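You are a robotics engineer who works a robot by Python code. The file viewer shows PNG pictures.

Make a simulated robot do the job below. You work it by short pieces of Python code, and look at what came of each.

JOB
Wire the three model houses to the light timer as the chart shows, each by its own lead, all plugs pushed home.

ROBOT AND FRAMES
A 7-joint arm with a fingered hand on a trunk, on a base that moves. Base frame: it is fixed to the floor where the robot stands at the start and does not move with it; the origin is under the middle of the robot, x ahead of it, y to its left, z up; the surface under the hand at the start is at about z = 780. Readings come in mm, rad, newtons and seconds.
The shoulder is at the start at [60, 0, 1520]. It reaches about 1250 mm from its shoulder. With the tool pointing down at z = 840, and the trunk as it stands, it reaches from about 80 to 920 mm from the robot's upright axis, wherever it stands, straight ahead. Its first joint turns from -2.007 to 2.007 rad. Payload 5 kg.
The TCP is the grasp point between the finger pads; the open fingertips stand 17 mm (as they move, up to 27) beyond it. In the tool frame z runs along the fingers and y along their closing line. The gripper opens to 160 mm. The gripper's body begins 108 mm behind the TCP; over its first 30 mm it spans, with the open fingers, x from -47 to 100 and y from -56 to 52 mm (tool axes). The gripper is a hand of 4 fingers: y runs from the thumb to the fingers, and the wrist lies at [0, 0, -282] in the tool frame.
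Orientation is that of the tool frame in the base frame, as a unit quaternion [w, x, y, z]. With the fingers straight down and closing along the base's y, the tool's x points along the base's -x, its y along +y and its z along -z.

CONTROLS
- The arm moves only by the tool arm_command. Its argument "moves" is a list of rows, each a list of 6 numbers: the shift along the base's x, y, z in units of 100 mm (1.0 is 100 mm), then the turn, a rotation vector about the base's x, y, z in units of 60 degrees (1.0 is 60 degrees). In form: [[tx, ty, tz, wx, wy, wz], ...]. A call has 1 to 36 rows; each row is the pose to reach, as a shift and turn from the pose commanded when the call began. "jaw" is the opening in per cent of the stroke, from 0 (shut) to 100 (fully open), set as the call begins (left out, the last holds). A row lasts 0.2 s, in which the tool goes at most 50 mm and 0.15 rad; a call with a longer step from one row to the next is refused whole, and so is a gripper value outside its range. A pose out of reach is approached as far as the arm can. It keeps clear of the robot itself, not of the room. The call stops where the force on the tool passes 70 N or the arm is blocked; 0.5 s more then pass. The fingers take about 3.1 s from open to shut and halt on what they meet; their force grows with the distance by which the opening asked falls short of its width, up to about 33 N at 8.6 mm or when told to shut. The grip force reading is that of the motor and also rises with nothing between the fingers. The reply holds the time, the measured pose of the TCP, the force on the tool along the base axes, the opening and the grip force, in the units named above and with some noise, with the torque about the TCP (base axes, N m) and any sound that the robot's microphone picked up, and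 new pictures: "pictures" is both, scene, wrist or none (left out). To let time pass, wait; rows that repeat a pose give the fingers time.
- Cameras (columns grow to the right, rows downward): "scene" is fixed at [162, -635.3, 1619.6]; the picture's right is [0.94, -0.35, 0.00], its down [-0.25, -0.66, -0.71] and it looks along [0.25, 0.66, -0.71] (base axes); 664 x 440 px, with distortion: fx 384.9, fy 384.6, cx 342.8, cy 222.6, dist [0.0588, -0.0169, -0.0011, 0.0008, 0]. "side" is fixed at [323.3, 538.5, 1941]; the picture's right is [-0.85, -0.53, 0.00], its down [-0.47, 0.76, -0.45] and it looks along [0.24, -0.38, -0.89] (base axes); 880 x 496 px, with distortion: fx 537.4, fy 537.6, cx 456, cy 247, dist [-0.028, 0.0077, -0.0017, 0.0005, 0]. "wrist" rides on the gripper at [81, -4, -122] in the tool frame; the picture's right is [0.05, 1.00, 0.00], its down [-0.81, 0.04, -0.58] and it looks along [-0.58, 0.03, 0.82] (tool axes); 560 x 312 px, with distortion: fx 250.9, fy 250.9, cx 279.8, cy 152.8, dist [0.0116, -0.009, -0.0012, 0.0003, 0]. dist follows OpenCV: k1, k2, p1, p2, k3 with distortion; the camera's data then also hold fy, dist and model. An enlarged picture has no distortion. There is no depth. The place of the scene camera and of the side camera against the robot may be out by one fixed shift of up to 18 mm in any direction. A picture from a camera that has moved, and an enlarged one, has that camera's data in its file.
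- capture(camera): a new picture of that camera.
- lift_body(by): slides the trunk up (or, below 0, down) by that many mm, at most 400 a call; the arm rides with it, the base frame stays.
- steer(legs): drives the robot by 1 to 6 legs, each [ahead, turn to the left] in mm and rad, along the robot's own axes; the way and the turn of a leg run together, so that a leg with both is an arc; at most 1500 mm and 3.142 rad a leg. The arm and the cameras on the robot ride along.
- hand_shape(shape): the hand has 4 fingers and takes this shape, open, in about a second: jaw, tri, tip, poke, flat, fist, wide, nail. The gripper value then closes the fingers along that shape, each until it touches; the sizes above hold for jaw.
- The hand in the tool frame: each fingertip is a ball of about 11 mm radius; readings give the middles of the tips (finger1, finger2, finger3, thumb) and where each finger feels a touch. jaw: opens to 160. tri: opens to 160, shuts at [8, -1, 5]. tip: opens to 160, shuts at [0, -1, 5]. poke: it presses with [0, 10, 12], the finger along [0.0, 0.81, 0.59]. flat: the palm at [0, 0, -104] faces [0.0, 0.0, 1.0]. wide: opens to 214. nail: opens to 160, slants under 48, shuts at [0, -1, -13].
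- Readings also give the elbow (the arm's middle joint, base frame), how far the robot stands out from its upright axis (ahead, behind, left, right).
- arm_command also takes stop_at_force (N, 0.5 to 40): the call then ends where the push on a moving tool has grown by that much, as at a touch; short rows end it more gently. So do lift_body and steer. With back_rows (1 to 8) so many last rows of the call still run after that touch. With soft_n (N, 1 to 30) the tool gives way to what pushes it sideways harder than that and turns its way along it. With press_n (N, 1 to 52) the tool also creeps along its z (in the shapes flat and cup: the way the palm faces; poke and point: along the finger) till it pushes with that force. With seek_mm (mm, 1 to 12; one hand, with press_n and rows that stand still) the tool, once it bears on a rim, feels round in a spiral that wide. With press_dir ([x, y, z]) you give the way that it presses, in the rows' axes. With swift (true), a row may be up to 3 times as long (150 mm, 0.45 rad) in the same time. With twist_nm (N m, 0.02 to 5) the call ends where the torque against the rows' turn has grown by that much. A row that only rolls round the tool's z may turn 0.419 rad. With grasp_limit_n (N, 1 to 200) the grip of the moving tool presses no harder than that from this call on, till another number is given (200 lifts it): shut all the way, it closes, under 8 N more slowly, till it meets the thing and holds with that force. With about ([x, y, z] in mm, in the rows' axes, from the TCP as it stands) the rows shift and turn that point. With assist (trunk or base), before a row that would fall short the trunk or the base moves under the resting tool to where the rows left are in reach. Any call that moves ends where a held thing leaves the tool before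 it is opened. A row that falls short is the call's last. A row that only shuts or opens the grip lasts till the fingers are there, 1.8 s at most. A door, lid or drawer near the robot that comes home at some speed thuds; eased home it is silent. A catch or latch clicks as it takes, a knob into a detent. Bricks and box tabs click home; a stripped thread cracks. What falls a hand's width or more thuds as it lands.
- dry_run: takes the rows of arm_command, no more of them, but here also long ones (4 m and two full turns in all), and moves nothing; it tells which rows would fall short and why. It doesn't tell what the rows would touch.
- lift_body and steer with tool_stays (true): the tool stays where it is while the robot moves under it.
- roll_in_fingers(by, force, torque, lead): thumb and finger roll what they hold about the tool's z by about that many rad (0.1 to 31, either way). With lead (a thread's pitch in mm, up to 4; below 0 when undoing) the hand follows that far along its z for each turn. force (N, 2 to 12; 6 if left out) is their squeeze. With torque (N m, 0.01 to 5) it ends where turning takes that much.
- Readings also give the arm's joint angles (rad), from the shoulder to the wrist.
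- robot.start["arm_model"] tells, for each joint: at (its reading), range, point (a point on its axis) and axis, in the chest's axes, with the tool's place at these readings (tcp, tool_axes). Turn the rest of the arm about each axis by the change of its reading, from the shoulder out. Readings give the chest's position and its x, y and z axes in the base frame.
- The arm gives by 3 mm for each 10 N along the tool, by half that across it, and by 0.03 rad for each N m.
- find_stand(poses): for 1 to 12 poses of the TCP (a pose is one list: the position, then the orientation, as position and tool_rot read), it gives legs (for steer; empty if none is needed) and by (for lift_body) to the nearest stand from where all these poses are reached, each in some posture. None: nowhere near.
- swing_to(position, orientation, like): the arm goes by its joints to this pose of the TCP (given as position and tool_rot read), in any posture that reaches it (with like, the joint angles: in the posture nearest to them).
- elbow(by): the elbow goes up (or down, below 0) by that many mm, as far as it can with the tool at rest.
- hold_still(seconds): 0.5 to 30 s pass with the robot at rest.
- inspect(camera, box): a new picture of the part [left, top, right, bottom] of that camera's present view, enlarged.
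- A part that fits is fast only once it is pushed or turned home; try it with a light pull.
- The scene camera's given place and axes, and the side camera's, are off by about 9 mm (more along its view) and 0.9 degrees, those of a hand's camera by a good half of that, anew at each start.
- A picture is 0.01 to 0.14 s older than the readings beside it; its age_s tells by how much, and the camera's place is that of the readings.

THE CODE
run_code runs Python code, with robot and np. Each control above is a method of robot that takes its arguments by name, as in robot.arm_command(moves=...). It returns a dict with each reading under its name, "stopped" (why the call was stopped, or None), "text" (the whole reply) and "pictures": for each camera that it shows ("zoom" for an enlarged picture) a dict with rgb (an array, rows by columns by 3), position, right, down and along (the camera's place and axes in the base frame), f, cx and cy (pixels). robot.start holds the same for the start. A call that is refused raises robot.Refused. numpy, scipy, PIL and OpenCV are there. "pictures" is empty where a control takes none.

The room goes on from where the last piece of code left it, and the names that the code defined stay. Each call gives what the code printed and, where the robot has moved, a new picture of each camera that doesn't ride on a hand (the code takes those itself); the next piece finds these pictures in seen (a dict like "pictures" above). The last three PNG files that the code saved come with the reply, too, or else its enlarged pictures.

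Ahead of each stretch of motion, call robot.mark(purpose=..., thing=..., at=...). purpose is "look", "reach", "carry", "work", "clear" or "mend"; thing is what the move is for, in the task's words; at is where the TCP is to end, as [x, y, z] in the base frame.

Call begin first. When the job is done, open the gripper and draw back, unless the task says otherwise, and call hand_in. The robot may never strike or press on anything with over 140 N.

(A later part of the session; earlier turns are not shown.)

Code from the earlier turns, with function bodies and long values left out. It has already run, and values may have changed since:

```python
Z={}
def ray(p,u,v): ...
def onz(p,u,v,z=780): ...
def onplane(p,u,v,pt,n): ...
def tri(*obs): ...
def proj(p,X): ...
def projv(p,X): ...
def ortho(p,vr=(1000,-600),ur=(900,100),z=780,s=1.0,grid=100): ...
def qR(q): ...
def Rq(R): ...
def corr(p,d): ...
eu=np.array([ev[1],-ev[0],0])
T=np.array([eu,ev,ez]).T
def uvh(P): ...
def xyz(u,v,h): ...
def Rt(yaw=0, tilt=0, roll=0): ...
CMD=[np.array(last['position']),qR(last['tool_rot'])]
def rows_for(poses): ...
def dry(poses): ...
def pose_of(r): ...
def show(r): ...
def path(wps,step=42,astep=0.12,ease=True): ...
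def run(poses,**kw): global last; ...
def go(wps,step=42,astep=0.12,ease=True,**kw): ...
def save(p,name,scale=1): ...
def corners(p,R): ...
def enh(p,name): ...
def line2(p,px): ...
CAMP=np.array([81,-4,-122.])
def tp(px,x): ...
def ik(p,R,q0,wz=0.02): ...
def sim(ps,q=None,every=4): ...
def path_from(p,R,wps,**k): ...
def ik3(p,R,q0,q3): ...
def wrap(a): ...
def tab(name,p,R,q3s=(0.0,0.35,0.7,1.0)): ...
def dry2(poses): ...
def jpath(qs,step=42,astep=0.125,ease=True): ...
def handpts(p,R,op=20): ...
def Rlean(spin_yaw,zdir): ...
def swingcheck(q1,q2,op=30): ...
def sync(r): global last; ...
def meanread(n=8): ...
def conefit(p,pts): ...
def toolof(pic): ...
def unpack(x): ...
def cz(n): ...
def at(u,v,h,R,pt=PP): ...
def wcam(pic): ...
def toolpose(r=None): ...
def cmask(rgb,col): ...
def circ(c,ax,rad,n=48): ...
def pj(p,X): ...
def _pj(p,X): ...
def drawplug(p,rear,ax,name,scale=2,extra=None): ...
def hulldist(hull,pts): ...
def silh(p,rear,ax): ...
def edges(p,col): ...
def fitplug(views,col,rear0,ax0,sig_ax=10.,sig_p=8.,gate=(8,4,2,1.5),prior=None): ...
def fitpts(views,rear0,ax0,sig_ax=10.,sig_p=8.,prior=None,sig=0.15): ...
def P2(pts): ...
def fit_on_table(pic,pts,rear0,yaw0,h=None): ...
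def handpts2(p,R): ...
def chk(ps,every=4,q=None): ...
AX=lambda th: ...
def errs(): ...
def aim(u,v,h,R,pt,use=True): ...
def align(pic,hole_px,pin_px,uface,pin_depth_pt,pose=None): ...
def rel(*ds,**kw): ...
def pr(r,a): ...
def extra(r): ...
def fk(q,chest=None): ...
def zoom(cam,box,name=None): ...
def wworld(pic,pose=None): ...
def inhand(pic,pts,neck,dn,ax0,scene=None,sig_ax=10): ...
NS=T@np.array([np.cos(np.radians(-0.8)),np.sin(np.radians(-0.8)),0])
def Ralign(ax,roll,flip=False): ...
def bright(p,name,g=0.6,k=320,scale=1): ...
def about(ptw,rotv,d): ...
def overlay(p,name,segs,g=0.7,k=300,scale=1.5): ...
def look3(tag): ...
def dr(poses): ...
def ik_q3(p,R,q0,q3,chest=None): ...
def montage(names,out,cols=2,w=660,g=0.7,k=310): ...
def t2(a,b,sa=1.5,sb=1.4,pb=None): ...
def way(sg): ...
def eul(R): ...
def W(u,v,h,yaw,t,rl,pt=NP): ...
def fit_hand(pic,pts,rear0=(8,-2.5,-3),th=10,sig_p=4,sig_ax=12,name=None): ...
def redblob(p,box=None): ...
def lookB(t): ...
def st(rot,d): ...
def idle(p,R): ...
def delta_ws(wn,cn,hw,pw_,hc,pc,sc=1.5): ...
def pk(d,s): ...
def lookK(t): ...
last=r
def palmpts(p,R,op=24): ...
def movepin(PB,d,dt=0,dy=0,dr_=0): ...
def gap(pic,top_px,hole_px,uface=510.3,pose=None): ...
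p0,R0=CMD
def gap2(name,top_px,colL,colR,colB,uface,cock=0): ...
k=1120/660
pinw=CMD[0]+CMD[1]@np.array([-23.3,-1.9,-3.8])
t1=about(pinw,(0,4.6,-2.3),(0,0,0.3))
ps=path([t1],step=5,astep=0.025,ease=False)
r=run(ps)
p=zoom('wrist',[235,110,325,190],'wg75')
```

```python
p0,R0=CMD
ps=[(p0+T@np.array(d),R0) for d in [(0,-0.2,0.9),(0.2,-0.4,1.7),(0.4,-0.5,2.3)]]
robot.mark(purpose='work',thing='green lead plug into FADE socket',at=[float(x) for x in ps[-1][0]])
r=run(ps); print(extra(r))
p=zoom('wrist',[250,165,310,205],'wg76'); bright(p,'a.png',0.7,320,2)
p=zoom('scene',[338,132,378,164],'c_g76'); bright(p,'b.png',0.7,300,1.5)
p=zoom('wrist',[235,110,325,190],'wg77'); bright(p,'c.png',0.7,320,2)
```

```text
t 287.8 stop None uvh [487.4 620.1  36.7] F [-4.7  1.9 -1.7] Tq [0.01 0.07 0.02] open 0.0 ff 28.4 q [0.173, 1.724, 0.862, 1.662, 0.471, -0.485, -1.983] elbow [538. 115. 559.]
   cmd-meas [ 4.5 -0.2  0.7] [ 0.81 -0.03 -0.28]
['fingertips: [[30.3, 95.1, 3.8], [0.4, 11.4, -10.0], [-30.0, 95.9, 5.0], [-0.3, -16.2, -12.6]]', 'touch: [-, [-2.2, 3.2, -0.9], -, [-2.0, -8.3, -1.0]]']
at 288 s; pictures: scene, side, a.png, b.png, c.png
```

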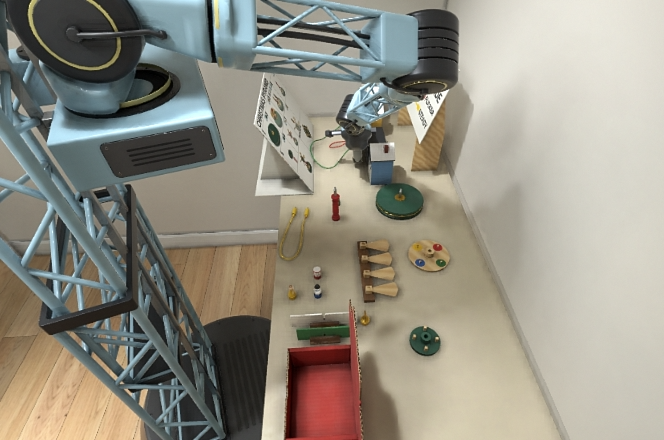

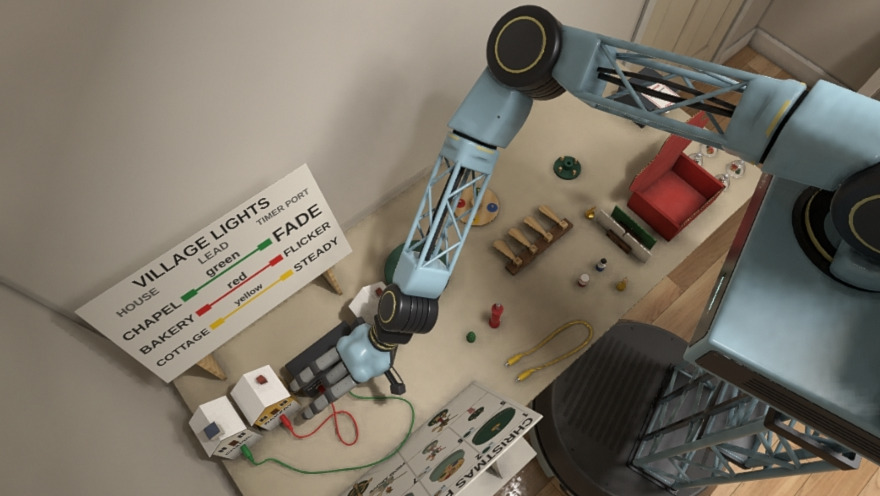

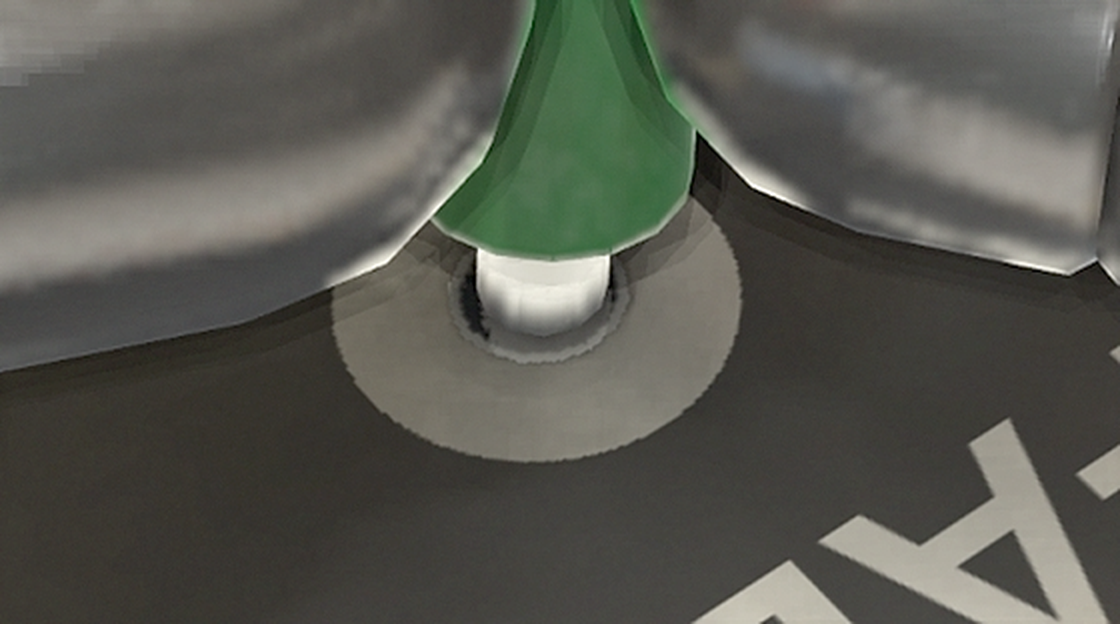

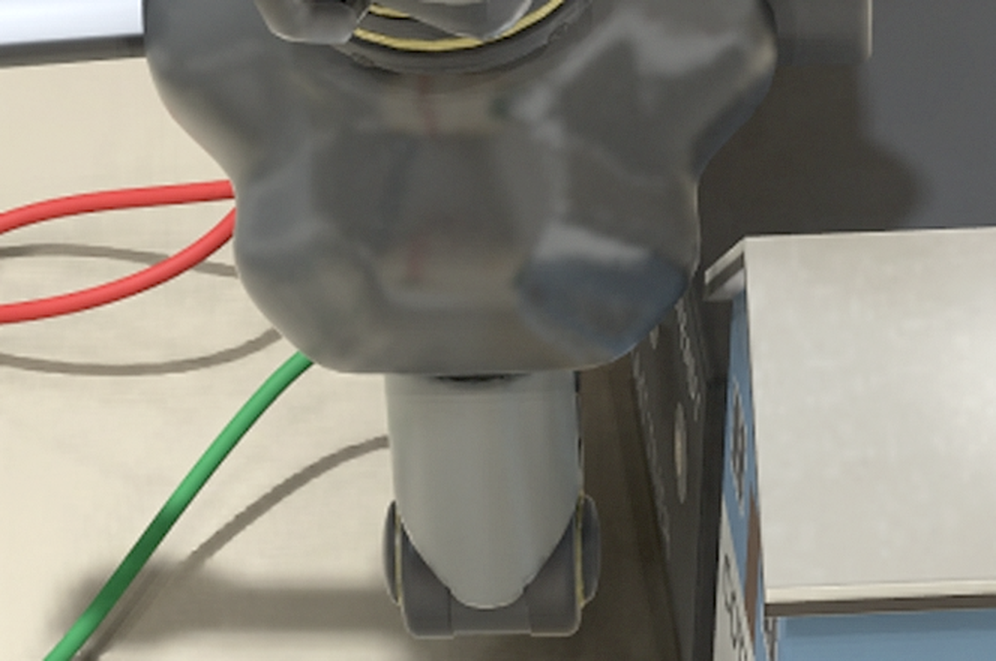

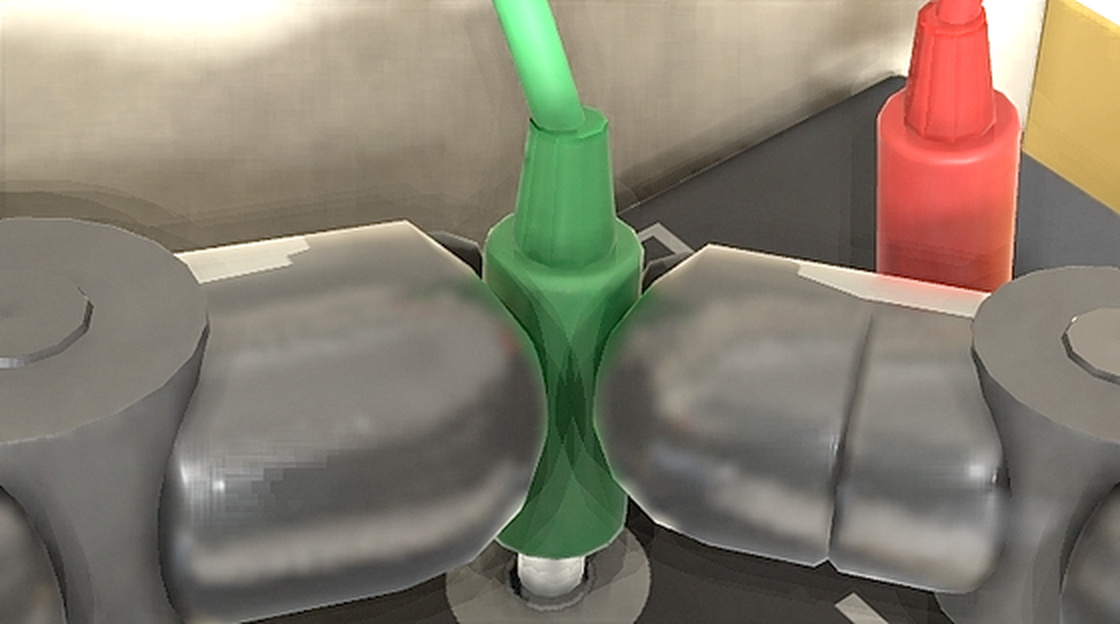

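```python
p,R=toolpose()
CG=np.array([0,-2.2,-4.0])
print('cage now',uvh(p+R@CG).round(1),eul(R))
axw=CMD[0]+CMD[1]@CG
t1=about(axw,(2.0,-0.8,0.5),(-3.0,0.2,0.0))
t2=about(axw,(4.0,-1.6,1.0),(-3.6,-0.2,0.6))
robot.mark(purpose='work',thing='green plug in FADE: shift the nails back to its shoulder',at=[float(x) for x in t2[0]])
r=run([t1,t2,t2],jaw=7); print(extra(r))
p=zoom('wrist',[250,165,310,205],'wg78'); bright(p,'a.png',0.7,320,2)
p=zoom('scene',[338,132,378,164],'c_g78'); bright(p,'b.png',0.7,300,1.5)
p=zoom('wrist',[235,110,325,190],'wg79'); bright(p,'c.png',0.7,320,2)
p,R=toolpose(); print('cage now',uvh(p+R@CG).round(1),eul(R))
```

```text
cage now [487.1 616.6  38.3] [-5.27 36.51  4.92]
t 288.9 stop None uvh [487.6 617.9  37.3] F [-0.5  0.2  0.3] Tq [ 0.01 -0.03  0.  ] open 10.6 ff 0.1 q [0.25, 1.801, 0.908, 1.677, 0.33, -0.492, -1.995] elbow [537.  76. 523.]
   cmd-meas [0.6 2.  1. ] [ 0.51  0.   -0.24]
['fingertips: [[30.5, 113.9, -6.5], [0.2, 16.0, -11.5], [-29.6, 115.5, -5.8], [0.5, -19.1, -14.0]]']
cage now [487.2 613.9  39.3] [-3.37 40.9   6.46]
at 289 s; pictures: scene, side, a.png, b.png, c.png
```

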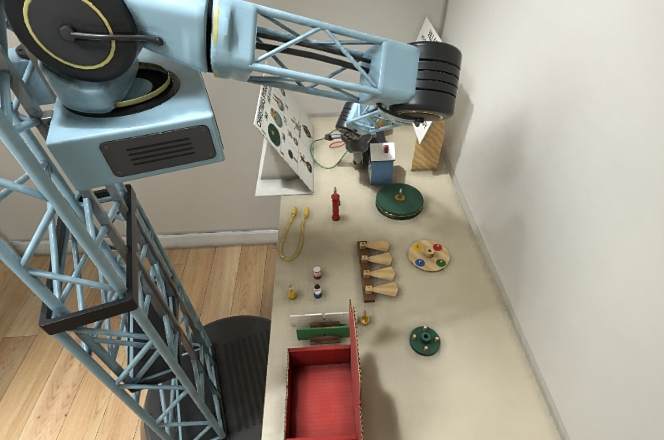

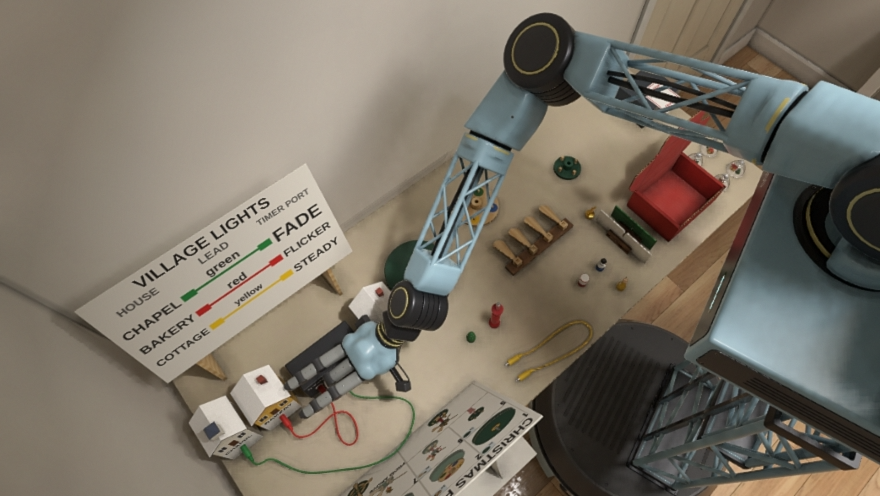

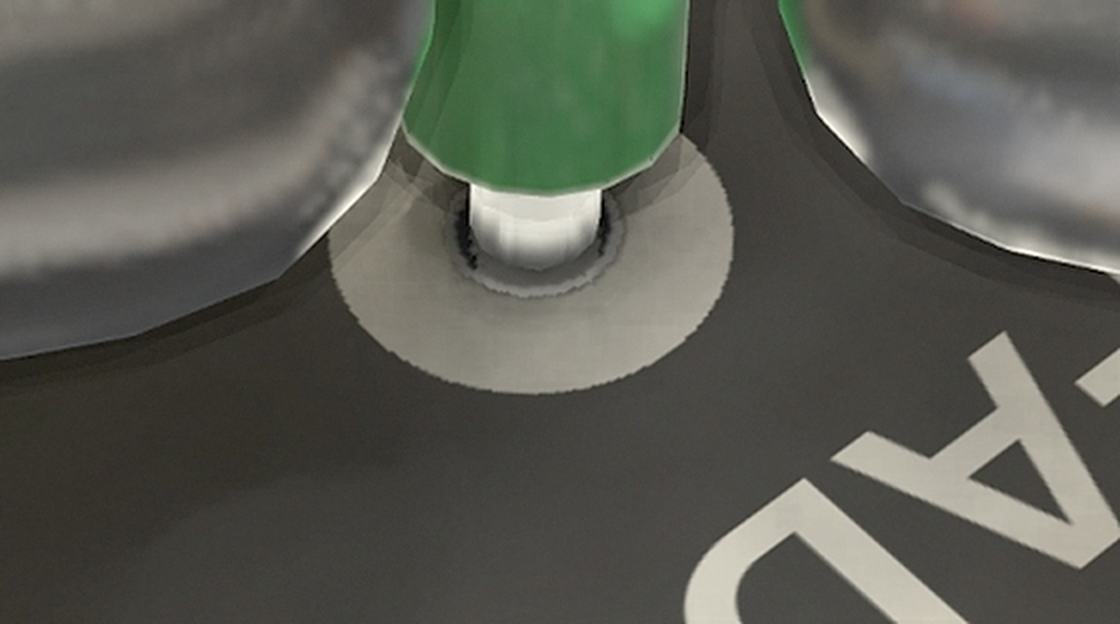

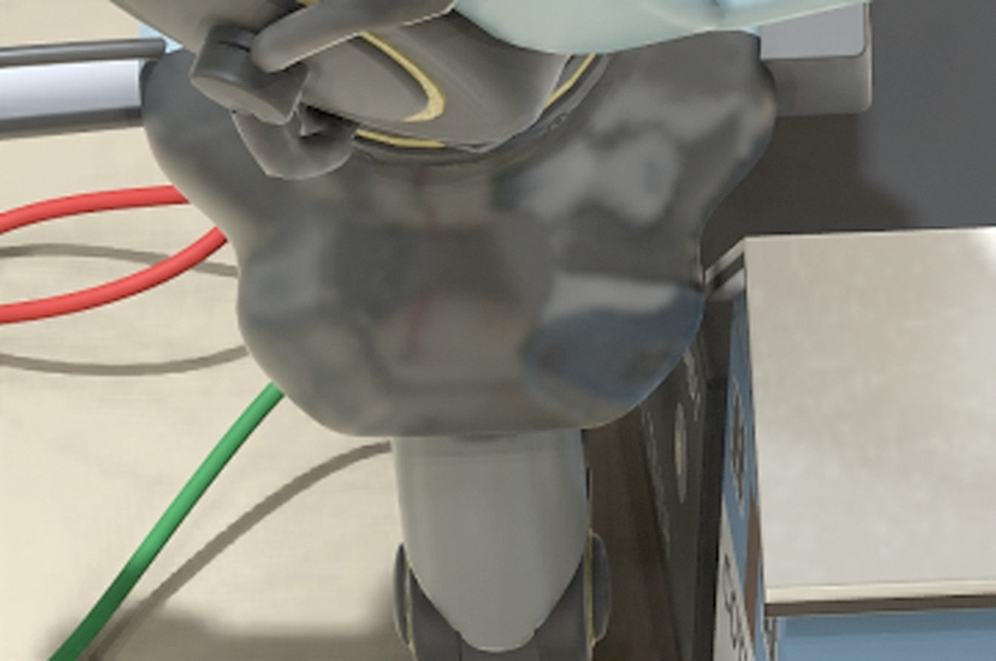

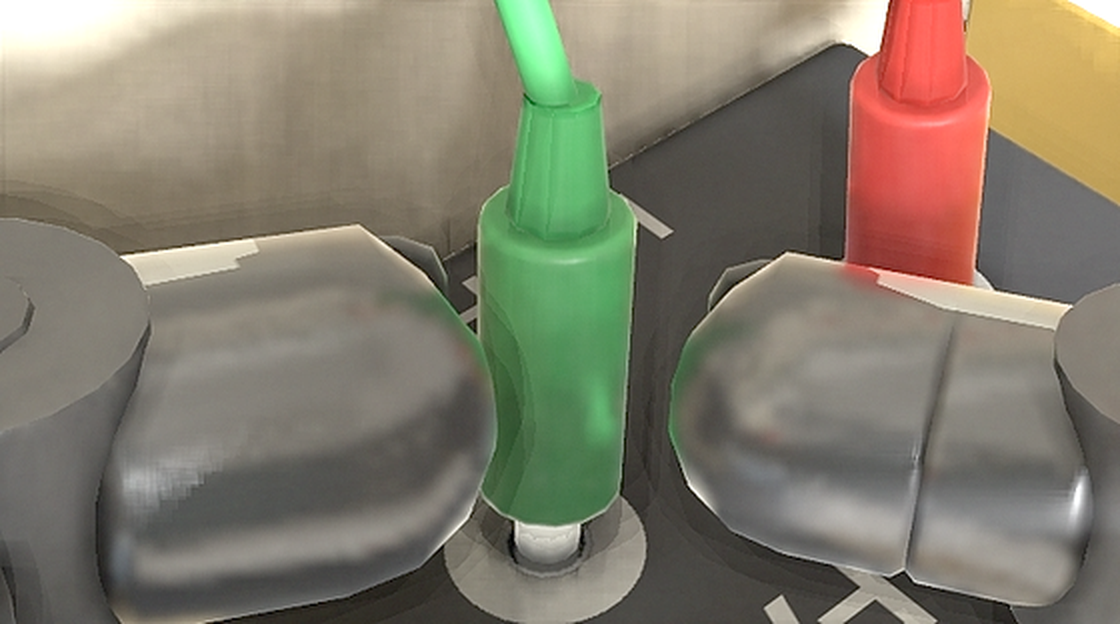

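```python
pts=[(479,228),(483,205),(497,192),(636,226),(632,204),(618,191),(477,290),(633,300),(629,380),(625,450),(622,490),(610,512),(585,522),(555,525),(520,521),(497,510),(484,494)]
re_,ax_=fit_hand(Z['wg79'],pts,rear0=(7,-2.5,2),th=0,name='a.png')
p,R=toolpose()
rs=CAMP+0.967*(re_-CAMP); fs=CAMP+0.967*(re_+ax_*26-CAMP)
print('rear',rs.round(1),uvh(p+R@rs).round(1),'front',fs.round(1),uvh(p+R@fs).round(1))
hole=onplane(wworld(Z['wg78']),*P2((532,234)),xyz(510.3,0,0),eu); print('hole',uvh(hole).round(1),(R.T@(hole-p)).round(1))
gap2('wg78',(545,194),(329,232),(734,236),(535,394),510.3,5)
```

```text
rear [ 6.9 -2.8  3.7] theta 1.3 skew 1.5 z at x=-3 3.9 tip [-29.   -1.8   4.5] res 1.4
rear [ 9.4 -2.8 -0.5] [478.5 617.   35.4] front [-15.8  -2.1   0.1] [503.4 614.5  37.6]
hole [510.3 613.4  38. ] [-22.8  -2.4   0. ]
wg78 rad 8.4 gap 7.8 tilt [-3.37 40.9   6.46]
at 289 s; pictures: a.png
```

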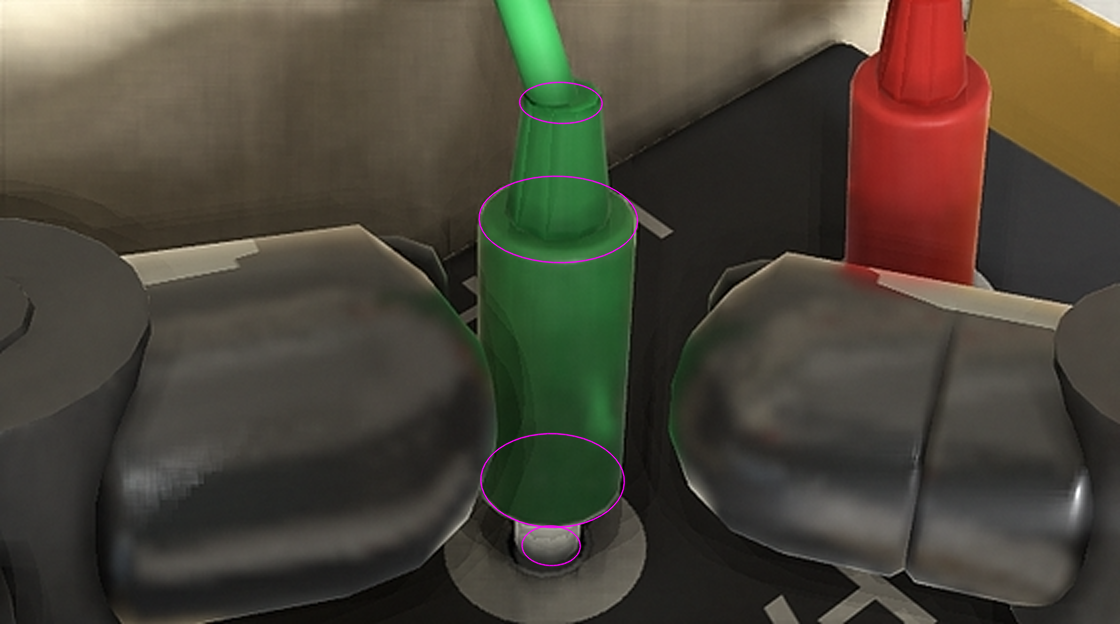

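```python
Rc_=Rt(0,11,39)
t1=aim(468.6,617.7,34.3,Rc_,CG)
robot.mark(purpose='work',thing='green plug in FADE: shift the nails back to its shoulder',at=[float(x) for x in t1[0]])
r=go([t1],step=6); print(extra(r))
p=zoom('wrist',[235,120,325,205],'wg80'); bright(p,'a.png',0.7,320,2)
p=zoom('scene',[338,132,378,164],'c_g80'); bright(p,'b.png',0.7,300,1.5)
p,R=toolpose(); print('cage now',uvh(p+R@CG).round(1),eul(R))
```

```text
t 290.4 stop None uvh [469.7 622.5  31.5] F [0.4 0.4 0.4] Tq [ 0.01 -0.02  0.01] open 11.5 ff 0.1 q [0.208, 1.806, 0.901, 1.7, 0.305, -0.595, -1.984] elbow [532.  94. 520.]
   cmd-meas [0.1 1.1 1.7] [ 0.72 -0.    0.1 ]
['fingertips: [[29.8, 125.9, -14.7], [-0.4, 16.2, -12.3], [-30.3, 125.3, -15.3], [-0.6, -18.5, -13.9]]']
cage now [469.  618.4  33.5] [-0.32 38.82 11.05]
at 290 s; pictures: scene, side, a.png, b.png
```

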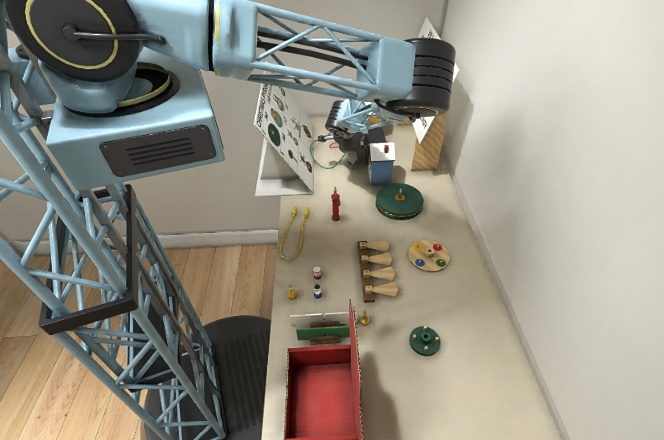

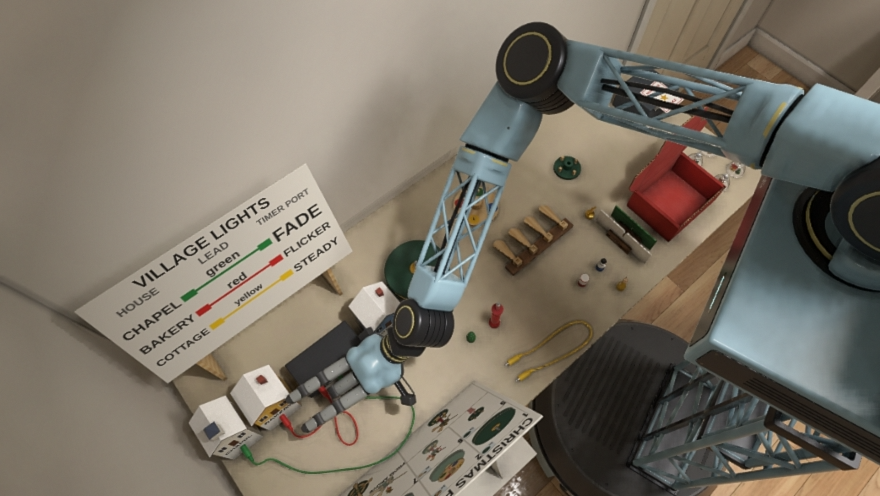

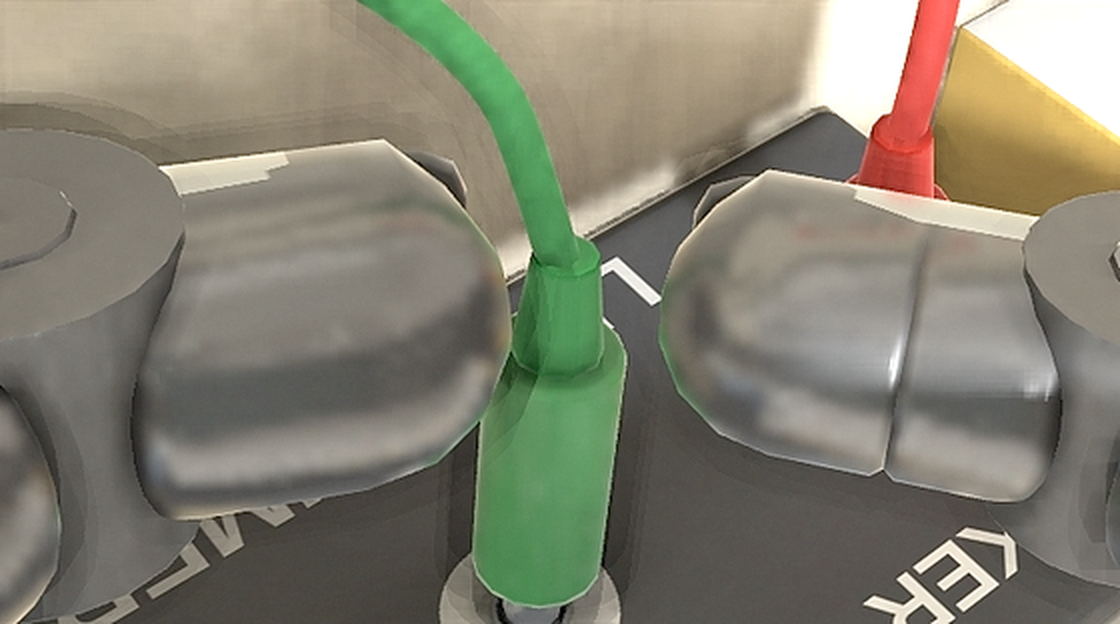

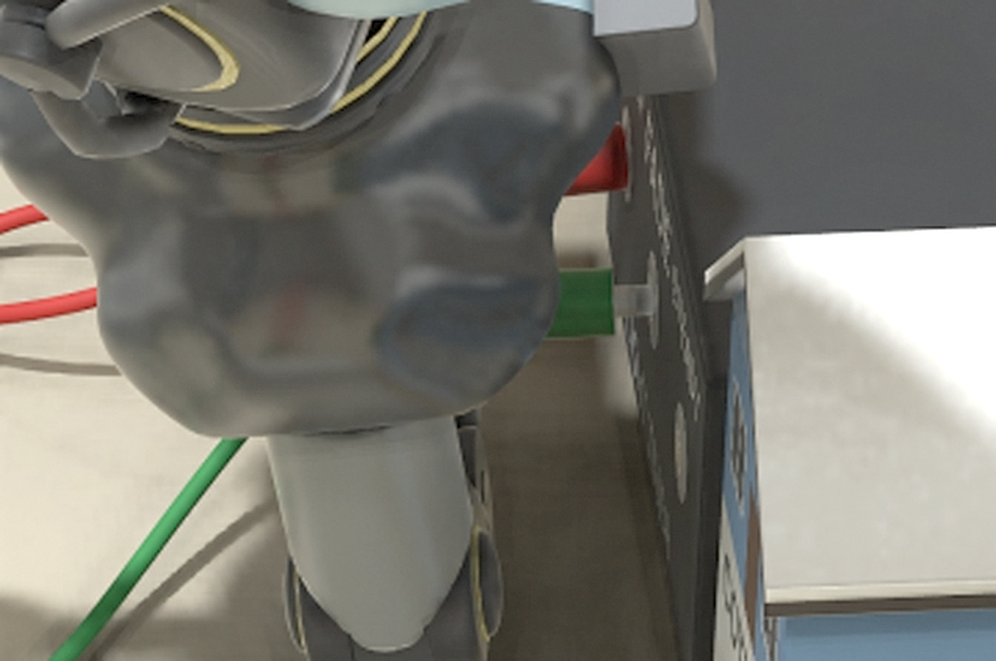

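```python
pts=[(627,360),(622,340),(608,325),(620,420),(612,500),(604,565),(594,588),(570,603),(535,607),(500,597),(480,578),(473,555),(476,490),(480,430),(514,318)]
re_,ax_=fit_hand(Z['wg80'],pts,rear0=(-12,-3,0),th=5,name='a.png')
p,R=toolpose()
rs=CAMP+0.967*(re_-CAMP); fs=CAMP+0.967*(re_+ax_*26-CAMP)
print('rear',rs.round(1),uvh(p+R@rs).round(1),'front',fs.round(1),uvh(p+R@fs).round(1))
print('neck at x=0',(rs-ax_*(-rs[0])/(-ax_[0])).round(1))
print('expected rear from before',(R.T@(xyz(478.5,617,35.4)-p)).round(1))
```

```text
rear [-10.9  -2.2  -3.1] theta 6.4 skew -0.9 z at x=-3 -4.0 tip [-46.7  -2.7   0.9] res 1.3
rear [-7.9 -2.2 -7. ] [476.2 615.6  36.9] front [-32.9  -2.6  -4.2] [501.2 613.9  38.3]
neck at x=0 [ 0.  -2.1 -7.9]
expected rear from before [-9.8 -2.1 -4.5]
at 290 s; pictures: a.png
```

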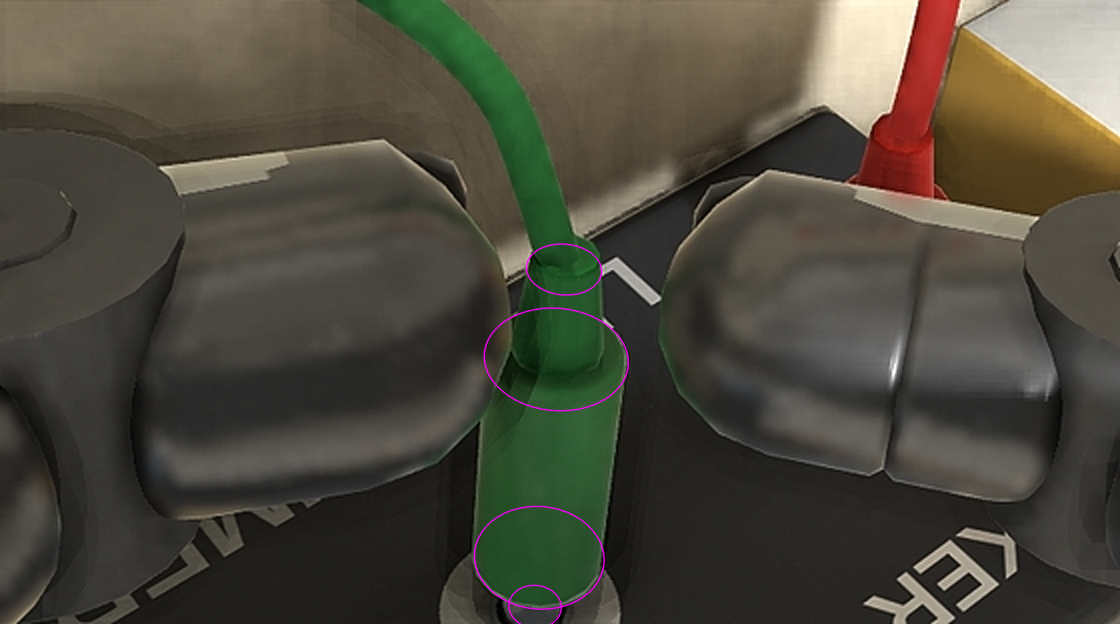

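```python
p0,R0=CMD
t1=(p0-R0[:,2]*1.0-R0[:,1]*0.8,R0)
robot.mark(purpose='work',thing='green plug in FADE: grip its neck',at=[float(x) for x in t1[0]])
r=run([t1]*4,jaw=0,grasp_limit_n=18); print(extra(r))
p=zoom('wrist',[235,120,325,205],'wg81'); bright(p,'a.png',0.7,320,2)
p=zoom('scene',[338,132,378,164],'c_g81'); bright(p,'b.png',0.7,300,1.5)
p,R=toolpose(); print('cage now',uvh(p+R@CG).round(1),eul(R))
```

```text
t 291.7 stop None uvh [469.4 621.9  31. ] F [0.7 0.7 0.5] Tq [0.01 0.08 0.04] open 0.0 ff 18.4 q [0.209, 1.806, 0.901, 1.7, 0.305, -0.593, -1.984] elbow [532.  94. 520.]
   cmd-meas [0.1 0.5 2.5] [ 0.69 -0.14  0.17]
['mean force: [-0.01, 0.18, 0.08]', 'fingertips: [[29.7, 117.6, -9.3], [-0.4, 9.0, -11.1], [-29.7, 117.8, -8.9], [-0.2, -11.9, -14.3]]', 'touch: [-, [-5.1, 2.3, -2.4], -, [-4.8, -4.0, -2.3]]']
cage now [469.  618.1  33.3] [-0.43 38.84 10.91]
at 292 s; pictures: scene, side, a.png, b.png
```

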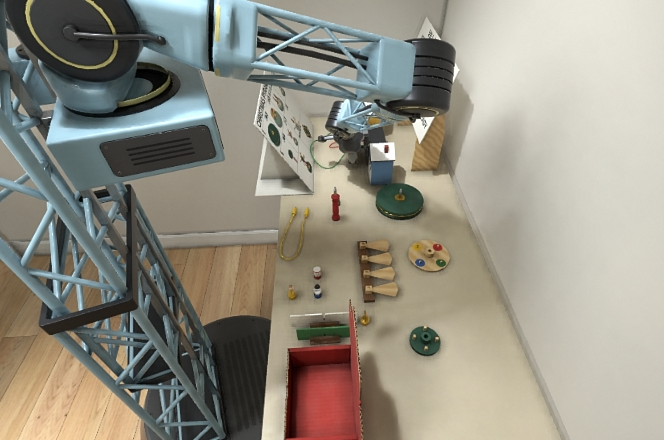

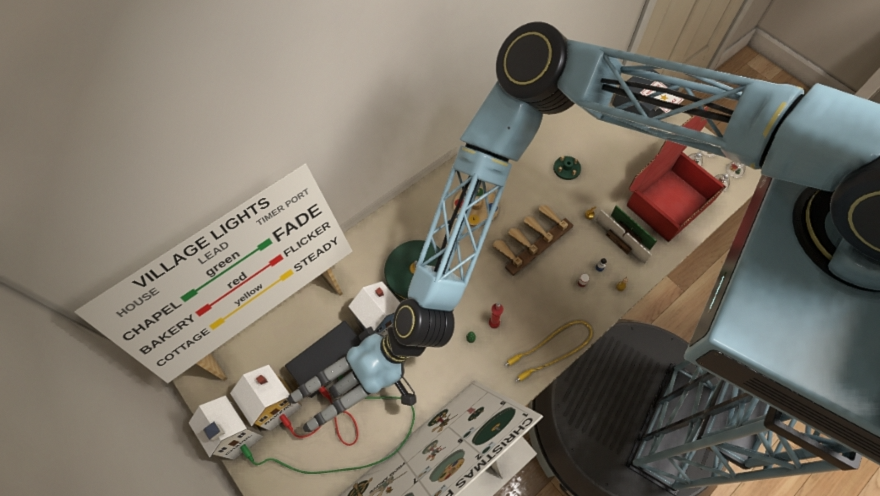

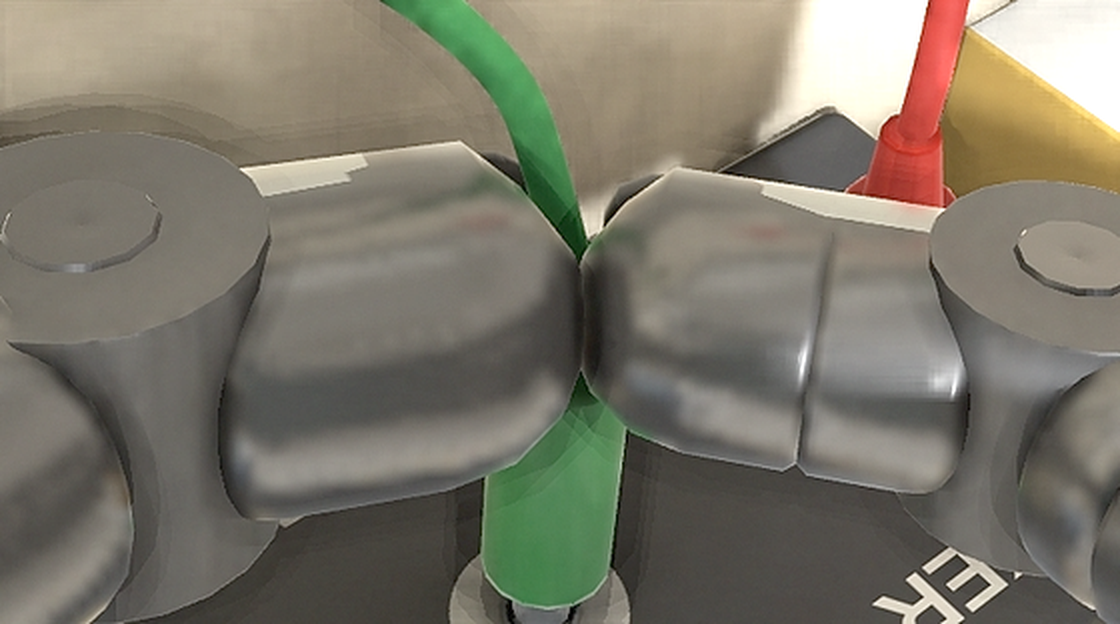

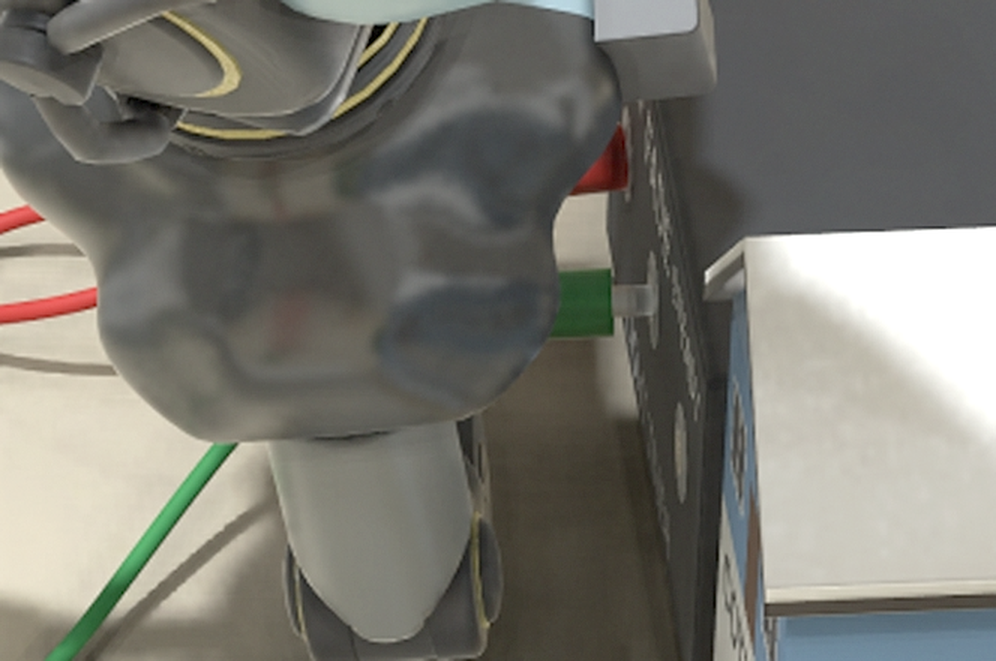

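```python
p0,R0=CMD
ps=[(p0+T@np.array(d),R0) for d in [(0.6,-1.3,1.4),(1.5,-2.8,3.0),(2.8,-4.0,4.2),(4.5,-4.2,4.4),(6.0,-4.2,4.4)]]
robot.mark(purpose='work',thing='green lead plug into FADE socket',at=[float(x) for x in ps[-1][0]])
r=run(ps,grasp_limit_n=24); print(extra(r))
p=zoom('wrist',[235,130,325,215],'wg82'); bright(p,'a.png',0.7,320,2)
p=zoom('scene',[338,132,378,164],'c_g82'); bright(p,'b.png',0.7,300,1.5)
p,R=toolpose(); print('cage now',uvh(p+R@CG).round(1),eul(R))
```

```text
t 293.0 stop None uvh [470.4 619.7  35.6] F [-7.1  3.  -3.6] Tq [0.03 0.14 0.07] open 0.0 ff 23.8 q [0.22, 1.796, 0.901, 1.712, 0.319, -0.583, -1.997] elbow [535.  89. 523.]
   cmd-meas [ 5.1 -1.6  2.3] [ 0.59 -0.38 -0.18]
['fingertips: [[29.6, 96.8, 4.5], [-0.2, 8.8, -10.9], [-30.2, 94.8, 3.8], [-0.1, -12.1, -13.0]]', 'touch: [-, [-5.0, 1.1, -2.6], -, [-6.4, -4.8, -2.1]]']
cage now [469.7 615.4  37.2] [-0.33 38.82 10.49]
at 293 s; pictures: scene, side, a.png, b.png
```

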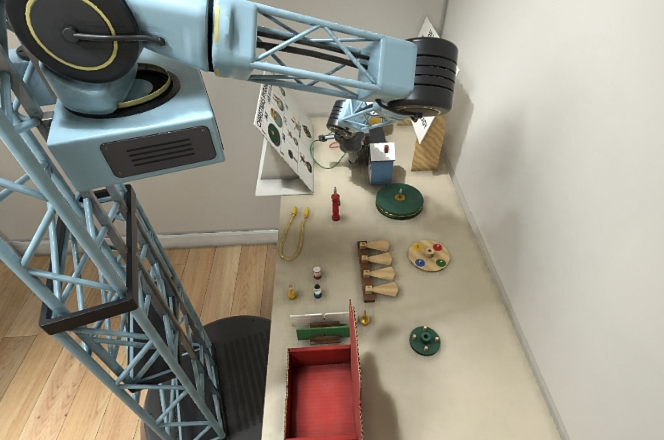

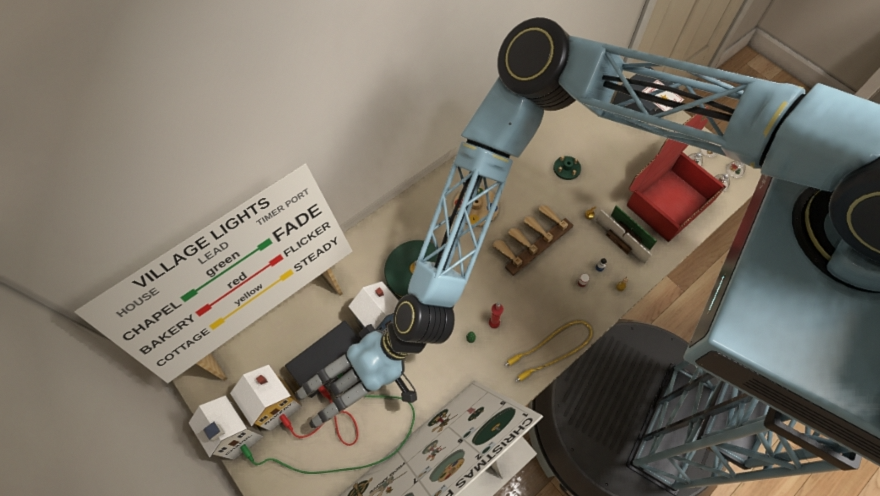

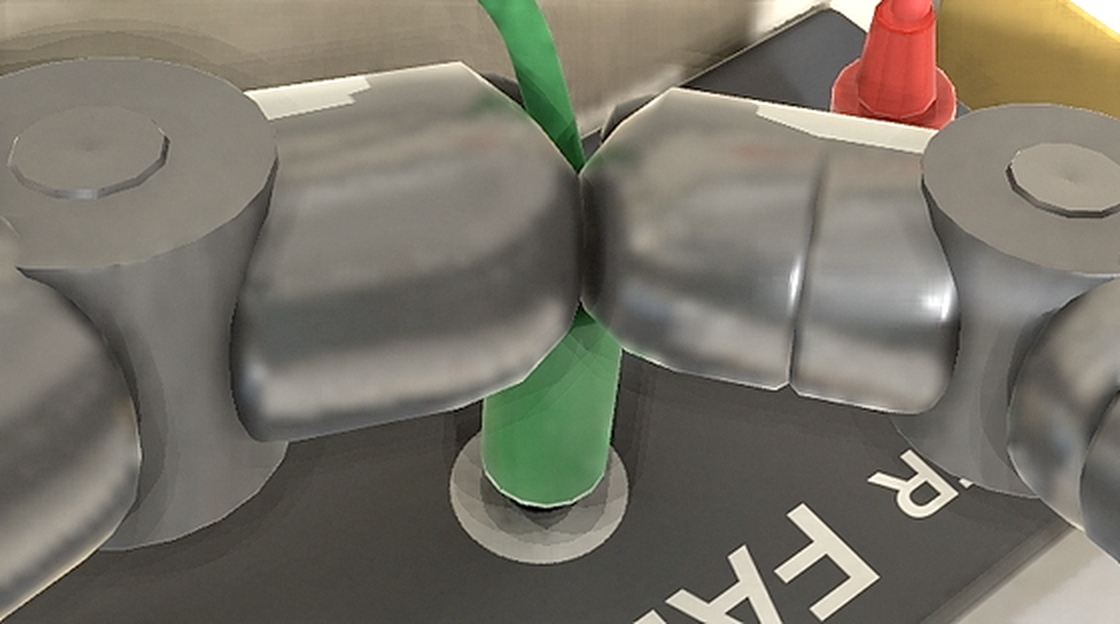

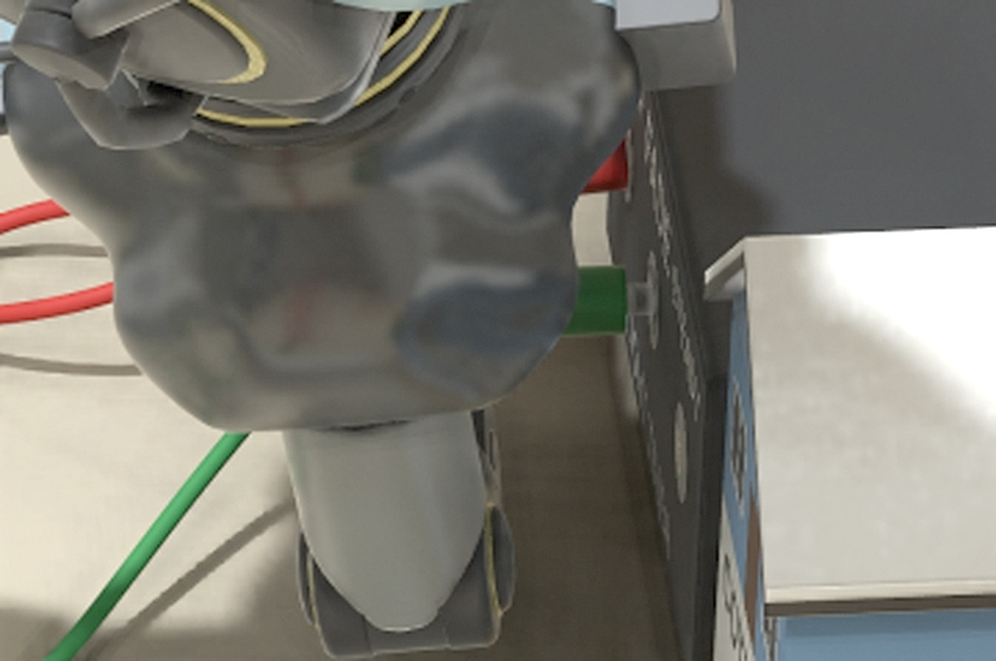

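```python
GP=np.array([-5,-2.0,-4.0])
ps=[]
for du,dt in [(0.8,-1.5),(2.4,-3),(4.4,-3.5),(6.4,-3.5),(8.2,-3.5),(9.8,-3.5)]:
    ps.append(movepin(GP,(du,0.03*du,-0.05*du),dt=dt))
robot.mark(purpose='work',thing='green lead plug into FADE socket',at=[float(x) for x in ps[-1][0]])
r=run(ps); print(extra(r))
p=zoom('wrist',[235,130,325,215],'wg83'); bright(p,'a.png',0.7,320,2)
p=zoom('scene',[338,132,378,164],'c_g83'); bright(p,'b.png',0.7,300,1.5)
p,R=toolpose(); print('cage now',uvh(p+R@CG).round(1),eul(R))
```

```text
t 294.5 stop None uvh [475.7 618.8  36.1] F [-15.2  -0.7  -3.1] Tq [0.02 0.07 0.03] open 0.0 ff 24.0 q [0.213, 1.758, 0.873, 1.681, 0.372, -0.463, -2.011] elbow [540.  94. 546.]
   cmd-meas [ 9.3 -0.5  1.5] [ 0.33 -0.65 -0.58]
['fingertips: [[29.8, 94.5, 4.4], [-0.2, 8.8, -10.9], [-29.8, 95.1, 5.4], [-0.1, -12.1, -13.0]]', 'touch: [-, [-5.0, 0.8, -1.6], -, [-5.4, -4.3, -2.3]]', 'heard: snap']
cage now [475.7 613.9  37.6] [-0.2  39.01  6.67]
at 294 s; pictures: scene, side, a.png, b.png
```

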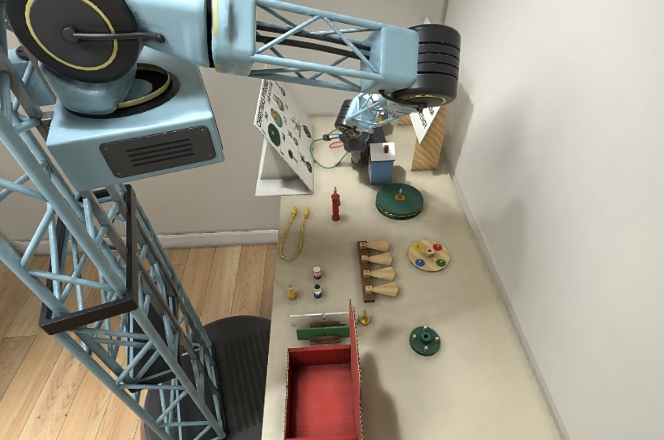

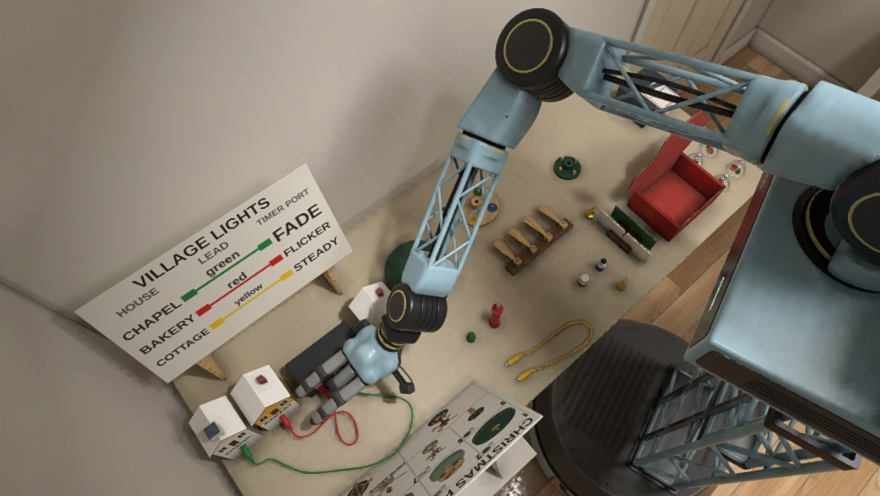

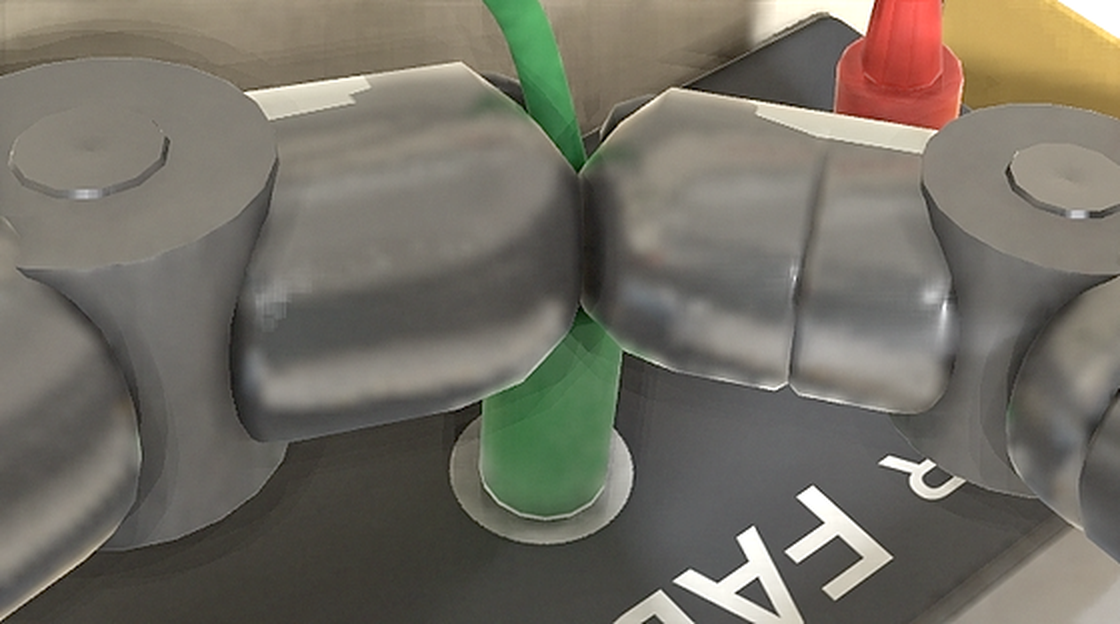

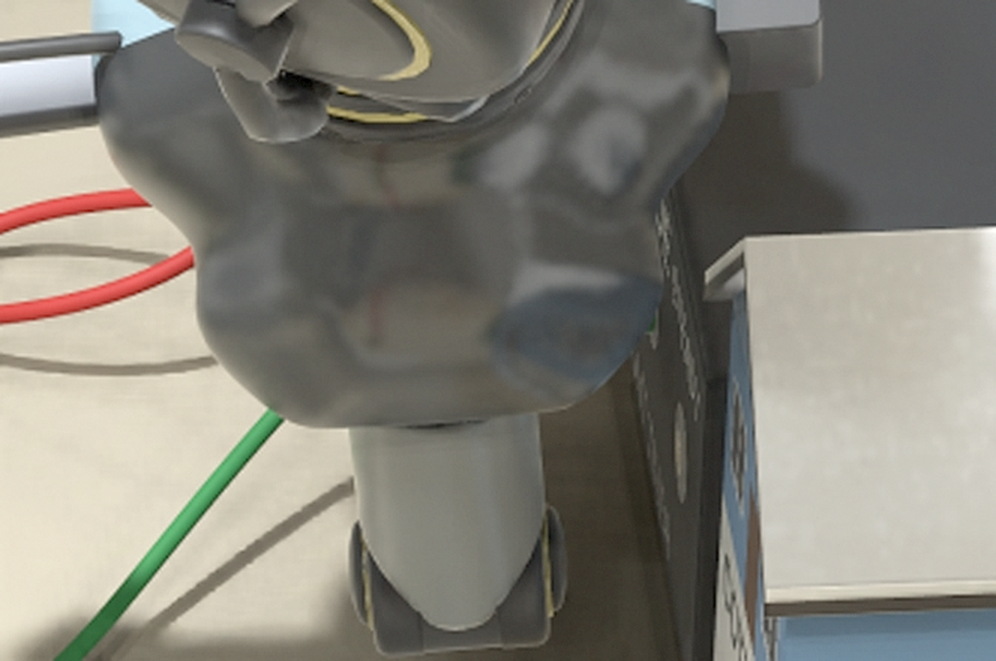

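```python
p,R=pose_of(last)
tgt=p-NS*3.0+T@np.array([0,0.4,0.6])
robot.mark(purpose='work',thing='light pull on green plug in FADE',at=[float(x) for x in tgt])
r=go([(tgt,CMD[1])],step=4.2,ease=False); print(extra(r))
p=zoom('wrist',[235,130,325,215],'wg84'); bright(p,'a.png',0.7,320,2)
p=zoom('side',[490,305,610,395],'s_y84'); bright(p,'b.png',0.7,300,1.3)
p=zoom('scene',[268,198,328,268],'c_y84'); bright(p,'c.png',0.7,300,1.5)
```

```text
t 295.2 stop None uvh [475.  616.2  35.2] F [ 4.4  1.8 -1.8] Tq [0.02 0.08 0.11] open 0.0 ff 23.8 q [0.213, 1.761, 0.876, 1.691, 0.36, -0.483, -2.002] elbow [540.  93. 542.]
   cmd-meas [-2.2  3.   1.5] [ 0.49 -0.09 -0.11]
['fingertips: [[29.8, 94.5, 4.4], [-0.2, 8.8, -10.9], [-29.8, 95.1, 5.4], [-0.1, -12.1, -13.0]]', 'touch: [-, [-4.7, 1.1, -2.1], -, [-5.1, -4.4, -2.4]]']
at 295 s; pictures: scene, side, a.png, b.png, c.png
```

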